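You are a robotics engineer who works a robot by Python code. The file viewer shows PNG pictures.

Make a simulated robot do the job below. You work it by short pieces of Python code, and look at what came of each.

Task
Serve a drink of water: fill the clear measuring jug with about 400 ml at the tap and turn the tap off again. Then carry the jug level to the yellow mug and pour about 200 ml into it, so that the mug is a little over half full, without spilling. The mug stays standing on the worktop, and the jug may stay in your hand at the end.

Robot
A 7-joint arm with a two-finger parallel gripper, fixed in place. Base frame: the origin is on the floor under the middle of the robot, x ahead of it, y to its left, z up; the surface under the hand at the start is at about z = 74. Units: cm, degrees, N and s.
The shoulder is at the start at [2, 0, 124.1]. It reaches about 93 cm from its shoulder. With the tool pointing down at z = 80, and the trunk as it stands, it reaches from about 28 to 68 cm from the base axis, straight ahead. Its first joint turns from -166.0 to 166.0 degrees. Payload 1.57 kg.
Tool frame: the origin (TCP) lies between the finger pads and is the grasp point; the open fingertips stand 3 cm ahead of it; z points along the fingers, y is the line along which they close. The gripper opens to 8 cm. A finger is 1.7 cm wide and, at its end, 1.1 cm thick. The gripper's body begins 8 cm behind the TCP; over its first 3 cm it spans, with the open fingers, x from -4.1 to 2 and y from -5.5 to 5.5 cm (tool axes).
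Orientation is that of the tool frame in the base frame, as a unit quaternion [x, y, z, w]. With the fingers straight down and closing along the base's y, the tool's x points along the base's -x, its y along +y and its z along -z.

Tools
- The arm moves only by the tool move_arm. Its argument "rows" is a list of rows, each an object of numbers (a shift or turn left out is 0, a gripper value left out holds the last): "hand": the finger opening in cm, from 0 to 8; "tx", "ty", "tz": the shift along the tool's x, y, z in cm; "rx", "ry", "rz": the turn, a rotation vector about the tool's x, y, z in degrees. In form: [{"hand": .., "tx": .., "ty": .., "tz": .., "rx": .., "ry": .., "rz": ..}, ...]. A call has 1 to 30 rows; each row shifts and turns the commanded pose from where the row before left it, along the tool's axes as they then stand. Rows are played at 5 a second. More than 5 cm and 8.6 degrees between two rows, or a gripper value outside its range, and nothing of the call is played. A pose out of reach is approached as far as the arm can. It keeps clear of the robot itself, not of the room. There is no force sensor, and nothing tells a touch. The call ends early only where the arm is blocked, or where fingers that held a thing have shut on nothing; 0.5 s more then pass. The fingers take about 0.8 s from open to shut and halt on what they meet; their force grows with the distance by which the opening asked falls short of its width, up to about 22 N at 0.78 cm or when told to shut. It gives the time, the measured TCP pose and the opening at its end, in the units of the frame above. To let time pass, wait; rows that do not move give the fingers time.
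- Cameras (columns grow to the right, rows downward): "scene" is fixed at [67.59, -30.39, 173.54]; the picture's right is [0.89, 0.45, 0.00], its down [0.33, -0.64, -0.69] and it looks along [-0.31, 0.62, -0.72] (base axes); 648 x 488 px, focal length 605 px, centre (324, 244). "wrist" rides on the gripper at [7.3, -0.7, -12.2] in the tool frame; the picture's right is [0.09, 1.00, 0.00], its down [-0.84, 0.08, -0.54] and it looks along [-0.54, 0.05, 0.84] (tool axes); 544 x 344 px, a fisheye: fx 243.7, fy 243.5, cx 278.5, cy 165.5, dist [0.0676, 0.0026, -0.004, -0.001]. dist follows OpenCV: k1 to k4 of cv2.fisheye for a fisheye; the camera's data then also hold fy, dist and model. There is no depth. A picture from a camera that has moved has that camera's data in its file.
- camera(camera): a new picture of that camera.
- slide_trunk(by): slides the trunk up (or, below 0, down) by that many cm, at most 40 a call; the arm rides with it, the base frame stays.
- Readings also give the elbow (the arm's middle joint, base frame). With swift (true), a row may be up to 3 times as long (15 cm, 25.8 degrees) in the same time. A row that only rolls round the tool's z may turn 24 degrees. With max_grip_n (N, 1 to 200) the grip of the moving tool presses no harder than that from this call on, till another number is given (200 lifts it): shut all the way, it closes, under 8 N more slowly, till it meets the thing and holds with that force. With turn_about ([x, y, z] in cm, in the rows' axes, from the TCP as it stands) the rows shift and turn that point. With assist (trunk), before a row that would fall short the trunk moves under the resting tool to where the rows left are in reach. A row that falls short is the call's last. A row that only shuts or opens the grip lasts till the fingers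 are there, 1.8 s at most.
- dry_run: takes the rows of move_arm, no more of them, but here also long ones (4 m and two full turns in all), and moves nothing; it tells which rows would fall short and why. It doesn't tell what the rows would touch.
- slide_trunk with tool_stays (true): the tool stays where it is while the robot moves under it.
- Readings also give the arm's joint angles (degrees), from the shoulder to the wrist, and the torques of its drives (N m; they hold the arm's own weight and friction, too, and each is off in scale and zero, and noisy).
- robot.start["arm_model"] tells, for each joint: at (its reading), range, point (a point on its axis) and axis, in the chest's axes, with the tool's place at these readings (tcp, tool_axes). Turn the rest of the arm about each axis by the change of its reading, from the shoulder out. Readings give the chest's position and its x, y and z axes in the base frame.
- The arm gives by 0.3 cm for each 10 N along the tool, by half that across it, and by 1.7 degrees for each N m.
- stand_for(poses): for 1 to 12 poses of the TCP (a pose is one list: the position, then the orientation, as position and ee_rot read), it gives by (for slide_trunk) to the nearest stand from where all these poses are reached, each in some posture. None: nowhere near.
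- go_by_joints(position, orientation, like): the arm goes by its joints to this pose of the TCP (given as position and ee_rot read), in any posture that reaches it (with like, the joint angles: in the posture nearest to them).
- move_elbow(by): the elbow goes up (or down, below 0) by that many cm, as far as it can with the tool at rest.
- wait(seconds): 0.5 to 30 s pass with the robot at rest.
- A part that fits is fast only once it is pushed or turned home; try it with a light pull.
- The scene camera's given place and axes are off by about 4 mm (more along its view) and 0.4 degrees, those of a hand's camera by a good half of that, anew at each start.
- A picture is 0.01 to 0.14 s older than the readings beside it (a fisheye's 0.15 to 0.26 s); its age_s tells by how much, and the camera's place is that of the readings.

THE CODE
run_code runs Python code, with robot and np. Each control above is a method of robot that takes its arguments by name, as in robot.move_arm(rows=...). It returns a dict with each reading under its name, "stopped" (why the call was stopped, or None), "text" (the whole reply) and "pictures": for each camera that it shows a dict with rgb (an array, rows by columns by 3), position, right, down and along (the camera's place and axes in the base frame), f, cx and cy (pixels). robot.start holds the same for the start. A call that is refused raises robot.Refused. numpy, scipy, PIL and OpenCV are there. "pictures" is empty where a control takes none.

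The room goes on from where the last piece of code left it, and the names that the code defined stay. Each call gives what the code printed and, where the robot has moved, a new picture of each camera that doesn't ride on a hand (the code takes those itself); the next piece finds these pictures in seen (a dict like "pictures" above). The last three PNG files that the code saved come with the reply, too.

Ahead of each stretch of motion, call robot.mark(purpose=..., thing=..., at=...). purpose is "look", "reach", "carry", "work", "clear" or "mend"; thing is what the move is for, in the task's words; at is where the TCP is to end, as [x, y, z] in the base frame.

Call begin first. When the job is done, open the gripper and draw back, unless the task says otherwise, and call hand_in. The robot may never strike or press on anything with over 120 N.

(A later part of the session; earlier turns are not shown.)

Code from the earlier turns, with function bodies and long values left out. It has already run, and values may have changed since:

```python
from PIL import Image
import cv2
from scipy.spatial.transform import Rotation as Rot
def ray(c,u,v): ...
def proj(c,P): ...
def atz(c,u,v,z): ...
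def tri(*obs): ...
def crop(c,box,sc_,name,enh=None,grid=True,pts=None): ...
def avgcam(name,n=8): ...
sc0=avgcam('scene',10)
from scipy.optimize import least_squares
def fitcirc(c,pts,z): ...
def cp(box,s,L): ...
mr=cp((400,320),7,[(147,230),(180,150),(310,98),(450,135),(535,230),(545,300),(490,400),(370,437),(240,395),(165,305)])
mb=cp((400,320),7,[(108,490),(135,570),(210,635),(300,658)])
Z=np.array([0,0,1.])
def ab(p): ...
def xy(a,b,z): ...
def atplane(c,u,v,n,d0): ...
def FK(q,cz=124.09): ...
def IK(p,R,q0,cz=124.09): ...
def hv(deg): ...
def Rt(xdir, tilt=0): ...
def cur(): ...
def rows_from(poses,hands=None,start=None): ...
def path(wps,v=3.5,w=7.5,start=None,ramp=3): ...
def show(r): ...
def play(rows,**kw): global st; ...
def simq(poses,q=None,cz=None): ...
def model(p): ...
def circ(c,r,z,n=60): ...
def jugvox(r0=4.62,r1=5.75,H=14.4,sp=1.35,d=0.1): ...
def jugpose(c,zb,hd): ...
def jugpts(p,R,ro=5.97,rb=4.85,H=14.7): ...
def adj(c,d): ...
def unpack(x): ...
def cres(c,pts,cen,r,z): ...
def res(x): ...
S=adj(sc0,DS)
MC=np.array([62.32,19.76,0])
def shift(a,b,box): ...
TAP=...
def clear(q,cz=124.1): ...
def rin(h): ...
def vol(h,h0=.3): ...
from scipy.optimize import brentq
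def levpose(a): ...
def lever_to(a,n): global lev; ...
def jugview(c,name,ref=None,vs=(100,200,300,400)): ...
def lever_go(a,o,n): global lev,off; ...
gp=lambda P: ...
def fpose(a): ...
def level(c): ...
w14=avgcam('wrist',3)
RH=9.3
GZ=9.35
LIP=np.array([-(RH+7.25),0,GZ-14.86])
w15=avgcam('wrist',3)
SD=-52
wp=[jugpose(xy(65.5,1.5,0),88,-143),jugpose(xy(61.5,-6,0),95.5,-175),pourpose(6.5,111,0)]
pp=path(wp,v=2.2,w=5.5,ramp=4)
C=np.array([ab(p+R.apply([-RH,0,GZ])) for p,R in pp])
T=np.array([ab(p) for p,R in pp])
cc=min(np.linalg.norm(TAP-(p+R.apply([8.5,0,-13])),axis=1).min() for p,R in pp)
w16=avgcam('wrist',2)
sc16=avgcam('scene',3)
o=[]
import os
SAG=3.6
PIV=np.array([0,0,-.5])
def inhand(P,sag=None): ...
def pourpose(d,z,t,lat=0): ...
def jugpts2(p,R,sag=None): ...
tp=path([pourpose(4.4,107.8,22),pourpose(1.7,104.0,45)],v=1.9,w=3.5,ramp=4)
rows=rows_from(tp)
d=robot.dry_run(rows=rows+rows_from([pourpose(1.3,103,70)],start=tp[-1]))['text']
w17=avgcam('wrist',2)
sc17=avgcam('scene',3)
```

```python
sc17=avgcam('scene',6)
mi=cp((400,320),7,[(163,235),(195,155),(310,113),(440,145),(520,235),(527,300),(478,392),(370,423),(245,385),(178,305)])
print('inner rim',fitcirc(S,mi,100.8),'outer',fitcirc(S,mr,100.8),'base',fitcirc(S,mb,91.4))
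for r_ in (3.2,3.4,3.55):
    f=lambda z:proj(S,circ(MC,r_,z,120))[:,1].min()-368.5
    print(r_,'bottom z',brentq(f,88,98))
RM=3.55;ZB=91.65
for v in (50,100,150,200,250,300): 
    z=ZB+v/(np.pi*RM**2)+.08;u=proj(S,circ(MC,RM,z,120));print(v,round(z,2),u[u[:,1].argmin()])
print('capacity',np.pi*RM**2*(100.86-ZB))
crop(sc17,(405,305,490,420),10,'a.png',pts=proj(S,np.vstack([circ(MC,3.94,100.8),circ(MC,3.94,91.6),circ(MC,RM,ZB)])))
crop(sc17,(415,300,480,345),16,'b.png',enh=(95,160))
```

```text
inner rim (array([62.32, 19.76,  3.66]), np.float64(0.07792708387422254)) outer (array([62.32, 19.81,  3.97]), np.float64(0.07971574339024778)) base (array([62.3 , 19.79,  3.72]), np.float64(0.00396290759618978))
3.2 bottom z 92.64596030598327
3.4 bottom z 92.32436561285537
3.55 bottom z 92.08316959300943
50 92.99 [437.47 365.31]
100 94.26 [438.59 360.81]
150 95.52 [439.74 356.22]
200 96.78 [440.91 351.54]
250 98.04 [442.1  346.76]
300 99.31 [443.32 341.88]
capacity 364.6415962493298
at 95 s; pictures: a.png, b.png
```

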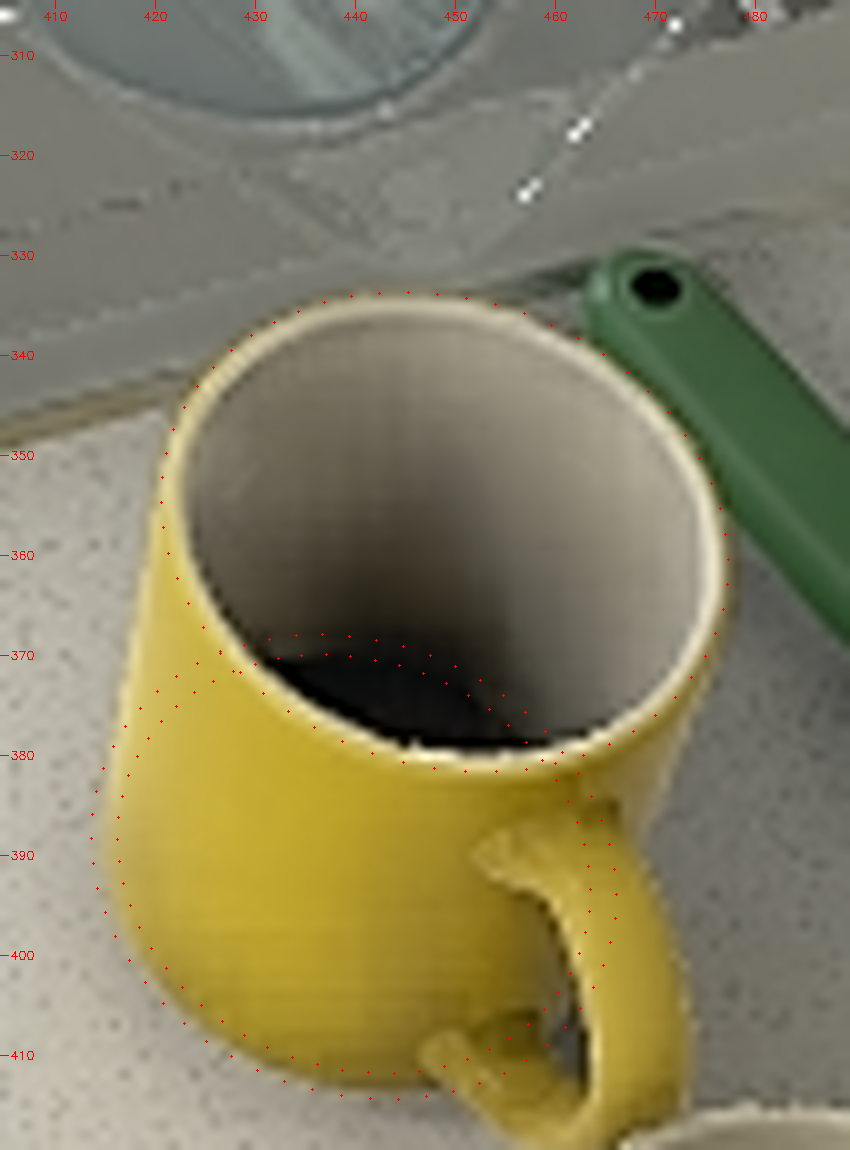

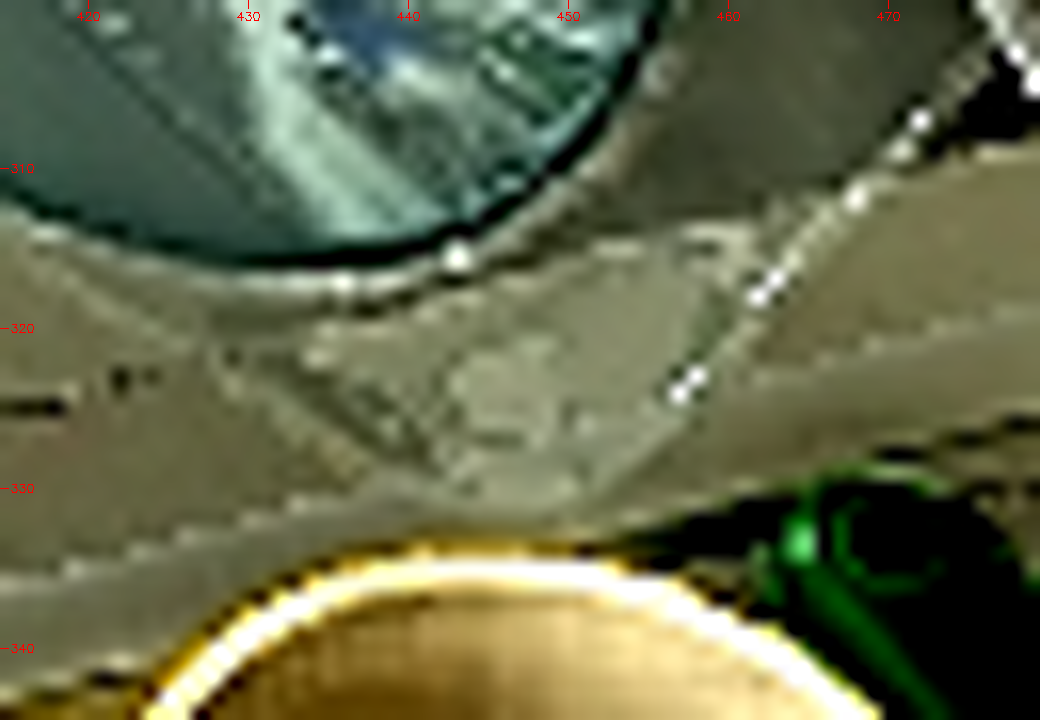

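```python
from scipy.ndimage import map_coordinates
from matplotlib.path import Path as _P
```

```text
Traceback (most recent call last):
  File "code42", line 3, in <module>
    from matplotlib.path import Path as _P
ModuleNotFoundError: No module named 'matplotlib'
at 95 s; pictures: none, as the robot has not moved
```

```python
from scipy.ndimage import map_coordinates
ZB=91.7
rm=lambda z:3.45+(3.66-3.45)*(z-ZB)/(100.8-ZB)
mvol=lambda z:np.pi*(z-ZB)*(rm(ZB)**2+rm(ZB)*rm(z)+rm(z)**2)/3
zs=np.arange(92.2,100.0,0.1);phs=np.arange(25,171,4)
UV=np.array([proj(S,[MC+rm(z)*hv(f)+Z*z for f in phs]) for z in zs])
OKm=np.array([[np.linalg.norm((atz(S,u,v,100.8)-MC)[:2])<3.4 for u,v in row] for row in UV])
def tint(c):
    a=cv2.GaussianBlur(c['rgb'].astype(np.float32),(0,0),0.5);return np.log((a[...,2]+12)/(a[...,0]+12))
T0=tint(sc17)
def muglevel(c):
    t=map_coordinates(tint(c)-T0,[UV[...,1],UV[...,0]],order=1);t[~OKm]=np.nan
    pr=np.nan_to_num(np.nanmedian(t,axis=1));pr=pr-np.median(pr[-12:])
    on=np.where((pr[:-3]>.035)&(pr[1:-2]>.035)&(pr[2:-1]>.035)&(pr[3:]>.035))[0]
    if len(on)==0:return 0.,ZB,pr
    i=on[-1]+3;th=max(.025,pr[max(0,i-7):i+1].max()/2);j=min(i+3,len(zs)-1)
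    while j>0 and pr[j]<th:j-=1
    z=zs[j]+.05-.1
    return float(mvol(z)),z,pr
c=robot.camera(camera='scene')['pictures']['scene'];v,z,pr=muglevel(c);print(v,np.abs(pr).max())
m=np.zeros((488,648),np.uint8);cv2.fillPoly(m,[np.round(proj(S,circ(MC,3.56,96.95))*16).astype(np.int32)],1,shift=4)
f=c['rgb'].astype(np.float32);f[m>0]*=[.88,.95,.97];print(muglevel({'rgb':f})[:2])
print(robot.dry_run(rows=rows_from([pourpose(1.3,102.8,56),pourpose(1.3,102.7,70)]))['text'])
```

```text
0.0 0.0036718189
(203.2868402534069, np.float64(96.94999999999973))
every row is in reach
at 95 s; pictures: scene
```

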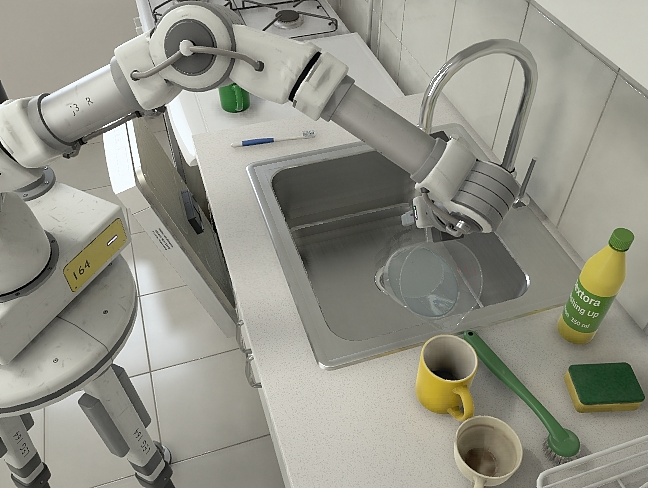

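```python
PP=lambda t:pourpose(np.interp(t,[45,54],[1.7,1.3]),np.interp(t,[45,54,66],[104,102.9,102.6]),t)
robot.mark(purpose='work',thing='clear measuring jug',at=PP(64)[0].tolist())
ts=[46,48,50.2,52.4,54.3,55.8,57,58,58.8,59.4]
st=robot.move_arm(rows=rows_from([PP(t) for t in ts]));tl=ts[-1];T=st['clock'];Tst=T
H=[];pics=[]
for it in range(45):
    c=robot.camera(camera='scene')['pictures']['scene'];v=muglevel(c)[0];H.append((T,v,tl));pics.append(c)
    h=np.array([x for x in H if x[0]>T-2.4]);Q=float(np.clip(np.polyfit(h[:,0],h[:,1],1)[0],0,50)) if len(h)>1 else 15.
    if st['stopped'] or v+Q*1.05>=200 or (v==0 and tl>=63) or T-Tst>18: break
    if v+Q*2.4<200 and tl<68.5 and Q<32:
        dt=1.3 if v<140 else 0.8
        st=robot.move_arm(rows=rows_from([PP(tl+dt/2),PP(tl+dt)],start=PP(tl)));tl+=dt;T=st['clock']
    else: T+=0.42
back=[tl-3,tl-7.5,tl-11.5,tl-14,tl-15]
play(rows_from([PP(t) for t in back],start=PP(tl)));tl=back[-1]
print(np.array(H))
sel=[pics[i] for i in np.unique(np.linspace(0,len(pics)-1,8).astype(int))]
tiles=[cv2.resize(c['rgb'][290:420,405:495],None,fx=4,fy=4,interpolation=cv2.INTER_CUBIC) for c in sel];tiles+=[tiles[-1]]*(8-len(tiles))
Image.fromarray(np.vstack([np.hstack(tiles[:4]),np.hstack(tiles[4:])])).save('a.png')
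sc18=avgcam('scene',4);print(muglevel(sc18)[:2]);crop(sc18,(380,230,510,420),6,'b.png')
```

```text
{'clock': 107.6, 'position': [52.35, 32.69, 112.77], 'ee_rot': [0.403, 0.822, 0.175, -0.361], 'finger_gap': 2.21, 'joint angles': [-30.1, 58.9, -25.0, 61.5, 62.2, 93.4, 49.9], 'joint torques': [0.13, -30.91, -1.78, -7.45, 0.83, 0.63, 0.02], 'elbow': [30.94, 14.81, 139.64], 'chest position': [-0.09, 0.01, 124.05], 'stopped': None}
[[ 98.    31.96  59.4 ]
 [ 99.5   58.56  60.7 ]
 [100.9   89.26  62.  ]
 [102.4  116.39  63.3 ]
 [103.7  132.01  64.6 ]
 [105.2  171.4   65.9 ]
 [105.62 179.34  65.9 ]]
(187.30216085720426, np.float64(96.54999999999976))
at 108 s; pictures: scene, a.png, b.png
```

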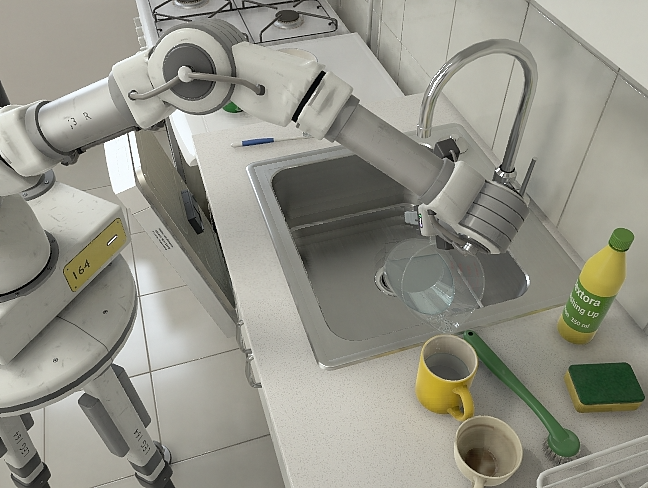

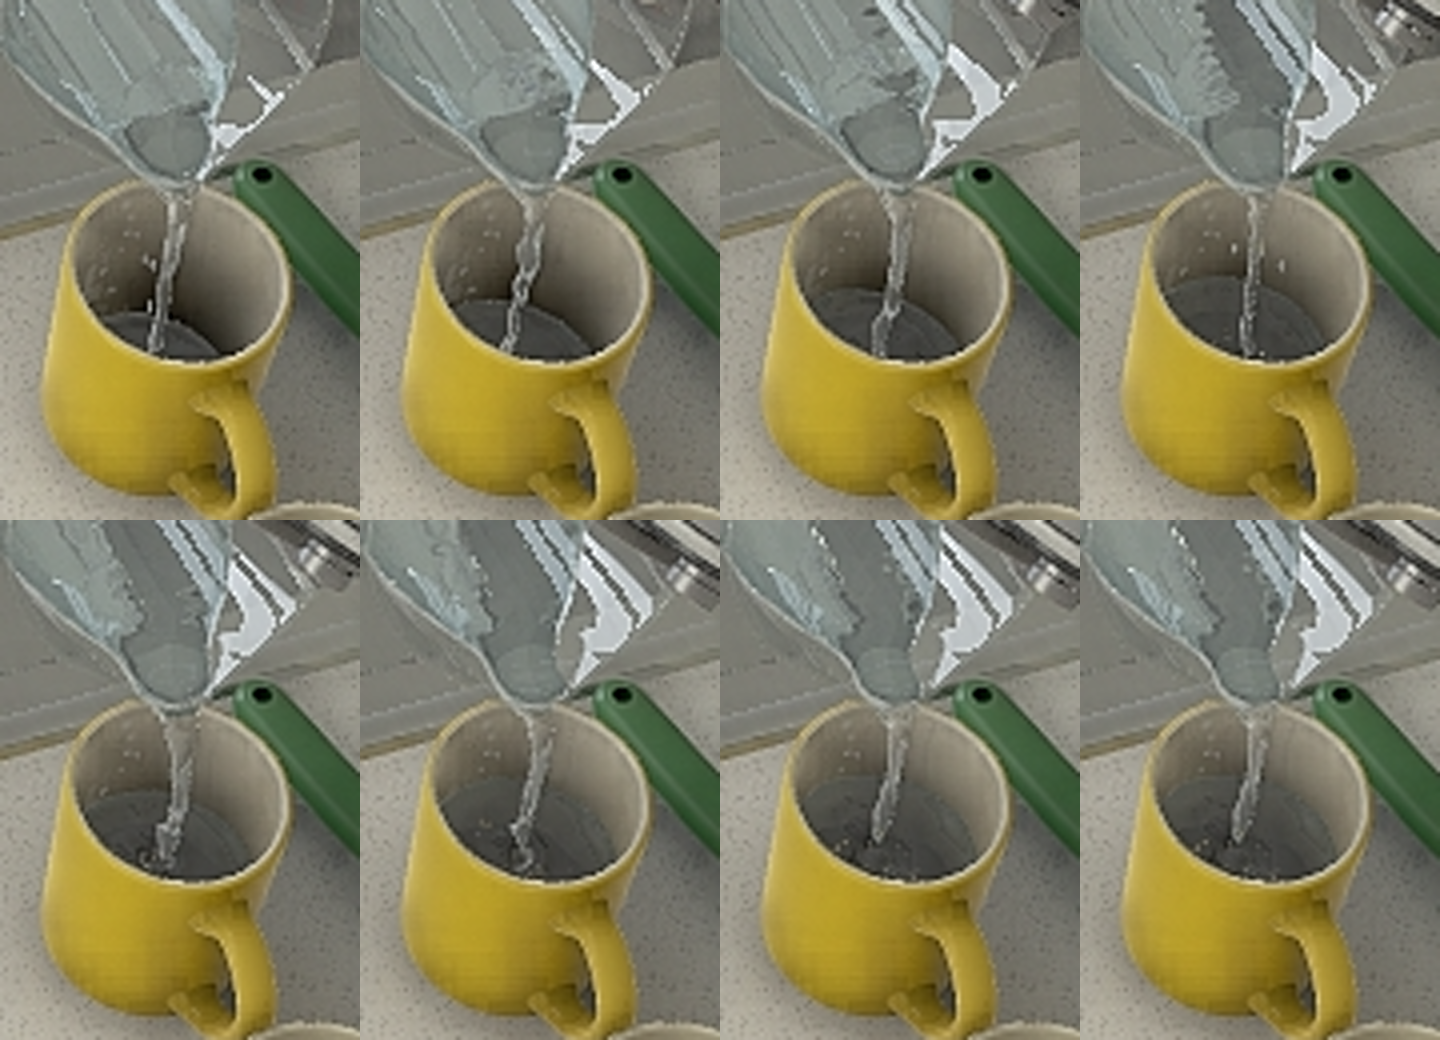

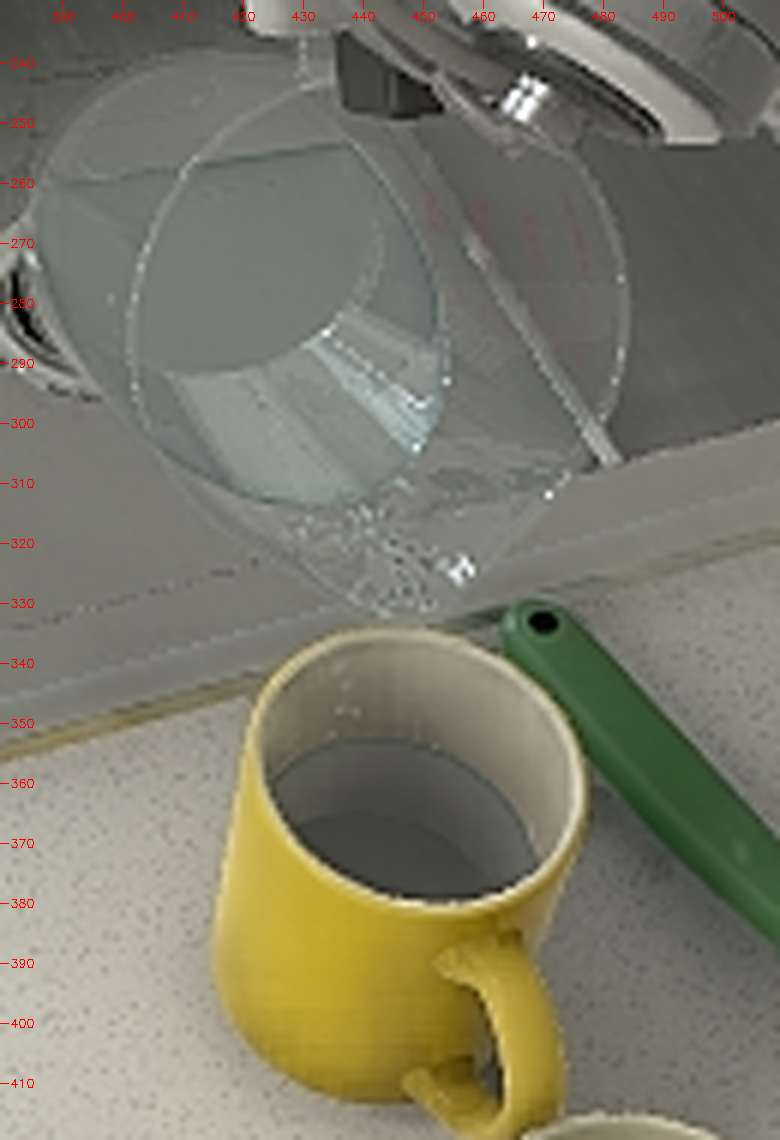

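```python
def jugfit(p,R,rim,wall,bot,base):
    def frame(x):
        Rj=Rot.from_rotvec(np.radians(x[3:6]))*R*Rot.from_rotvec([0,np.radians(SAG),0])
        o=p+R.apply(inhand([-RH,0,GZ-7]))+x[:3]+Rj.apply([0,0,7]);return o,Rj
    def res(x):
        o,Rj=frame(x);r=list(x[:3]/.3)+list(x[3:6]/.6)
        for pts,rr,h in ((rim,5.9,14.8),(base,4.84,.2)):
            U=proj(S,o+Rj.apply(circ([0,0],rr,-h,1500)))
            for q in pts:
                i=np.linalg.norm(U[:-1]-q,axis=1).argmin();t=U[i+1]-U[i];t/=np.linalg.norm(t);e=U[i]-q;r.append((e[0]*t[1]-e[1]*t[0])/.6)
        for q in wall:
            P=Rj.inv().apply(atz(S,*q,x[6])-o);r.append((np.hypot(P[0],P[1])-rin(-P[2]))/.09)
        for q in bot:
            P=Rj.inv().apply(atz(S,*q,x[6])-o);r.append((-P[2]-.3)/.1)
        return np.array(r)
    f=least_squares(res,np.r_[np.zeros(6),101.5]);o,Rj=frame(f.x)
    Vv,dv,_=jugvox(rin(.3),5.78,14.56,0.9,0.12)
    zz=(o+Rj.apply(Vv*[-1,1,-1]-[0,0,.3]))[:,2]
    return f.x,np.sqrt(np.mean(f.fun**2)),(zz<f.x[6]).sum()*dv
b=(380,230)
print(jugfit(np.array([51.61,33.19,111.59]),Rot.from_quat([0.41,0.841,0.153,-0.317]),
  cp(b,7,[(142,340),(155,270),(186,198),(250,120),(600,130),(665,200),(705,285),(714,395),(700,475),(146,430)]),
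  cp(b,7,[(57,290),(72,390),(130,495),(220,570),(350,607),(450,588),(525,510),(548,400),(520,300),(460,222)]),[],cp(b,7,[(60,205),(110,150),(170,124)])))
print(jugfit(*cur(),cp(b,6,[(131,360),(140,280),(165,210),(195,162),(280,97),(570,170),(622,280),(621,355),(603,420),(140,425)]),
  cp(b,6,[(38,230),(60,320),(105,400),(190,475),(310,508),(395,478),(440,390),(432,290),(395,210)]),cp(b,6,[(100,180),(230,160),(320,147)]),cp(b,6,[(40,170),(90,97),(180,52)])))
ms=cp(b,6,[(275,785),(310,750),(370,738),(440,750),(495,785),(530,835)])
for z in (96.4,96.6,96.8):print(z,fitcirc(S,ms,z),mvol(z),np.mean([np.linalg.norm((atz(S,*q,z)-MC)[:2]) for q in ms])-rm(z))
```

```text
(array([  0.08,   0.24,   0.2 ,  -0.26,  -0.67,  -0.36, 102.51]), np.float64(0.9438127581716187), np.float64(401.8204799999999))
(array([  0.05,  -0.02,   0.14,   0.07,  -0.55,  -0.59, 101.52]), np.float64(0.7895236447392114), np.float64(212.40575999999996))
96.4 (array([62.38, 20.07,  3.41]), np.float64(0.07102132738240119)) 181.32922183626576 0.0589884431754677
96.6 (array([62.39, 19.94,  3.4 ]), np.float64(0.07083680100667822)) 189.2957223065774 -0.04978664939155708
96.8 (array([62.41, 19.81,  3.39]), np.float64(0.0706522746197793)) 197.28288813618633 -0.15645160816125125
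at 108 s; pictures: none, as the robot has not moved
```

```python
tp=path([pourpose(4.8,108,24),pourpose(8,111,0)],v=2.2,w=5,ramp=3)
robot.mark(purpose='clear',thing='clear measuring jug',at=tp[-1][0].tolist())
play(rows_from(tp))
w19=avgcam('wrist',1)
st=robot.wait(seconds=2.0);show(st)
w20=avgcam('wrist',2);sc20=avgcam('scene',4)
print('mug',muglevel(sc20)[:2],shift(sc0,sc20,(412,382,480,418)),'lever',shift(sc0,sc20,(524,152,542,180)))
Image.fromarray(np.hstack([cv2.resize(c['rgb'][100:270,235:325].astype(np.uint8),None,fx=5,fy=5,interpolation=cv2.INTER_CUBIC) for c in (w19,w20)])).save('a.png')
crop(sc20,(330,150,600,470),4,'b.png')
crop(w20,(0,0,544,344),2,'w.png',grid=False)
```

```text
{'clock': 111.2, 'position': [47.25, 39.21, 105.53], 'ee_rot': [0.439, 0.898, -0.01, 0.027], 'finger_gap': 2.21, 'joint angles': [-66.9, 58.6, -45.1, 74.4, 39.0, 62.4, 71.0], 'joint torques': [0.54, -28.48, -6.57, -6.9, -0.25, -0.05, 0.0], 'elbow': [17.14, 28.51, 140.63], 'chest position': [-0.06, 0.03, 123.99], 'stopped': None}
{'clock': 113.2, 'position': [47.25, 39.18, 105.54], 'ee_rot': [0.439, 0.898, -0.01, 0.027], 'finger_gap': 2.21, 'joint angles': [-66.8, 58.6, -45.0, 74.4, 39.0, 62.4, 71.0], 'joint torques': [-0.59, -29.11, -6.83, -6.25, -0.22, -0.12, 0.01], 'elbow': [16.78, 28.45, 140.85], 'chest position': [-0.07, 0.01, 123.99], 'stopped': None}
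mug (187.30216085720426, np.float64(96.54999999999976)) (array([0.03, 0.01], dtype=float32), 0.99) lever (array([0.02, 0.03], dtype=float32), 0.99)
at 113 s; pictures: scene, a.png, b.png, w.png
```

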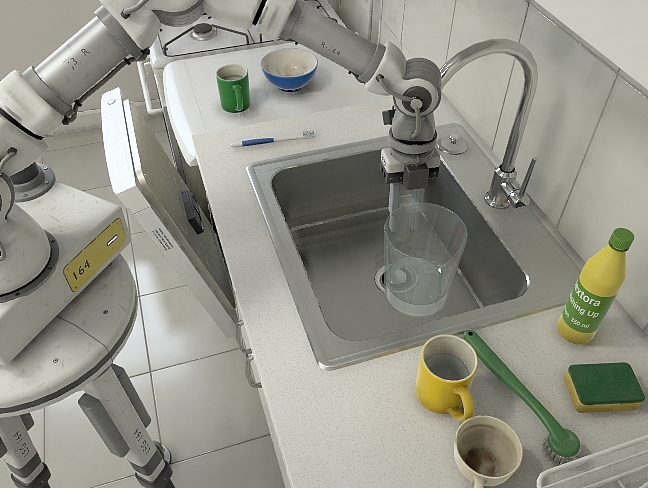

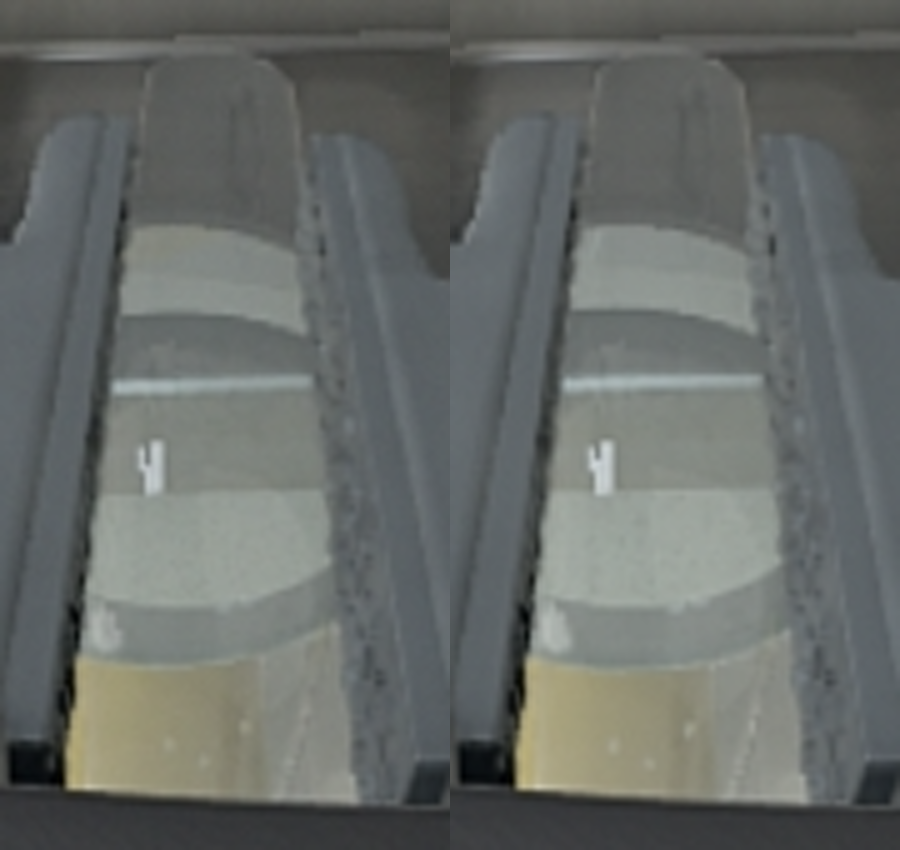

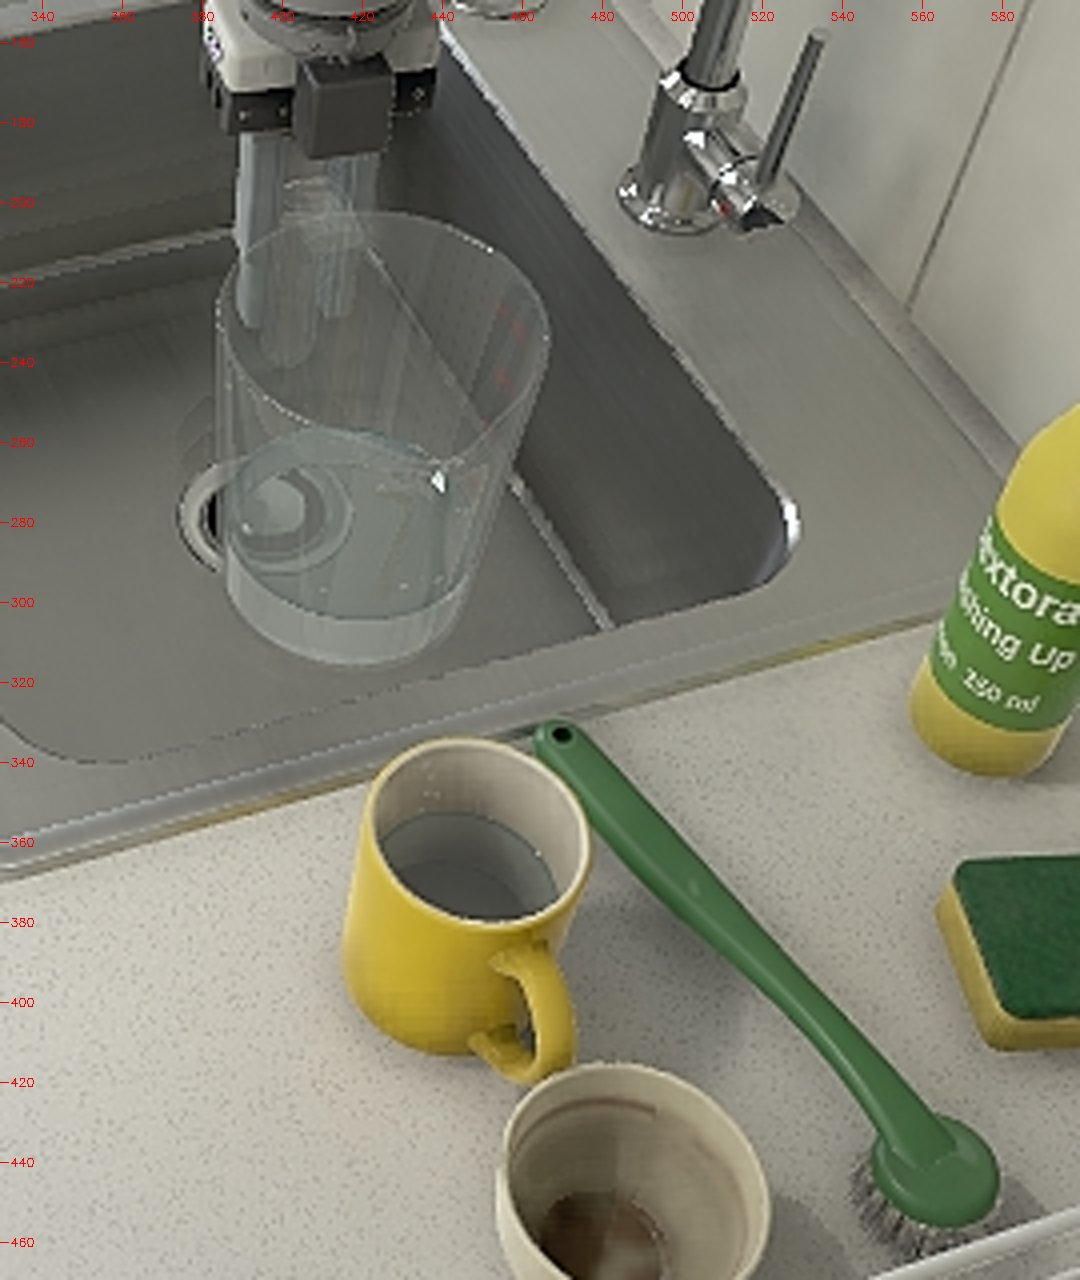

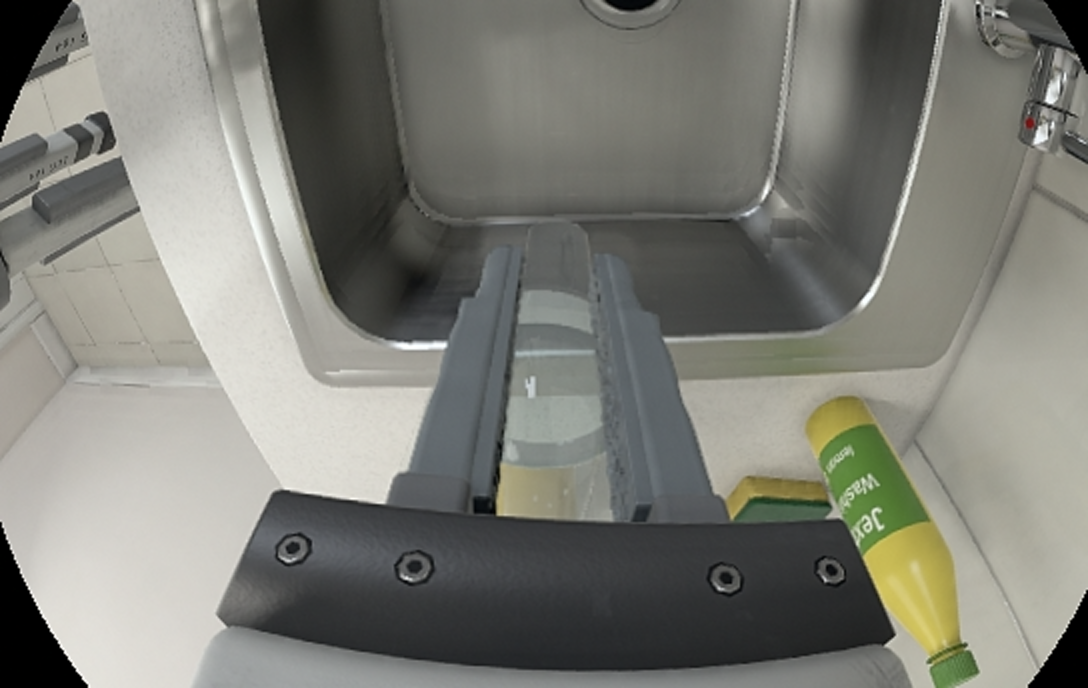

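Request:
hand_in()

```text
Handed in.
```

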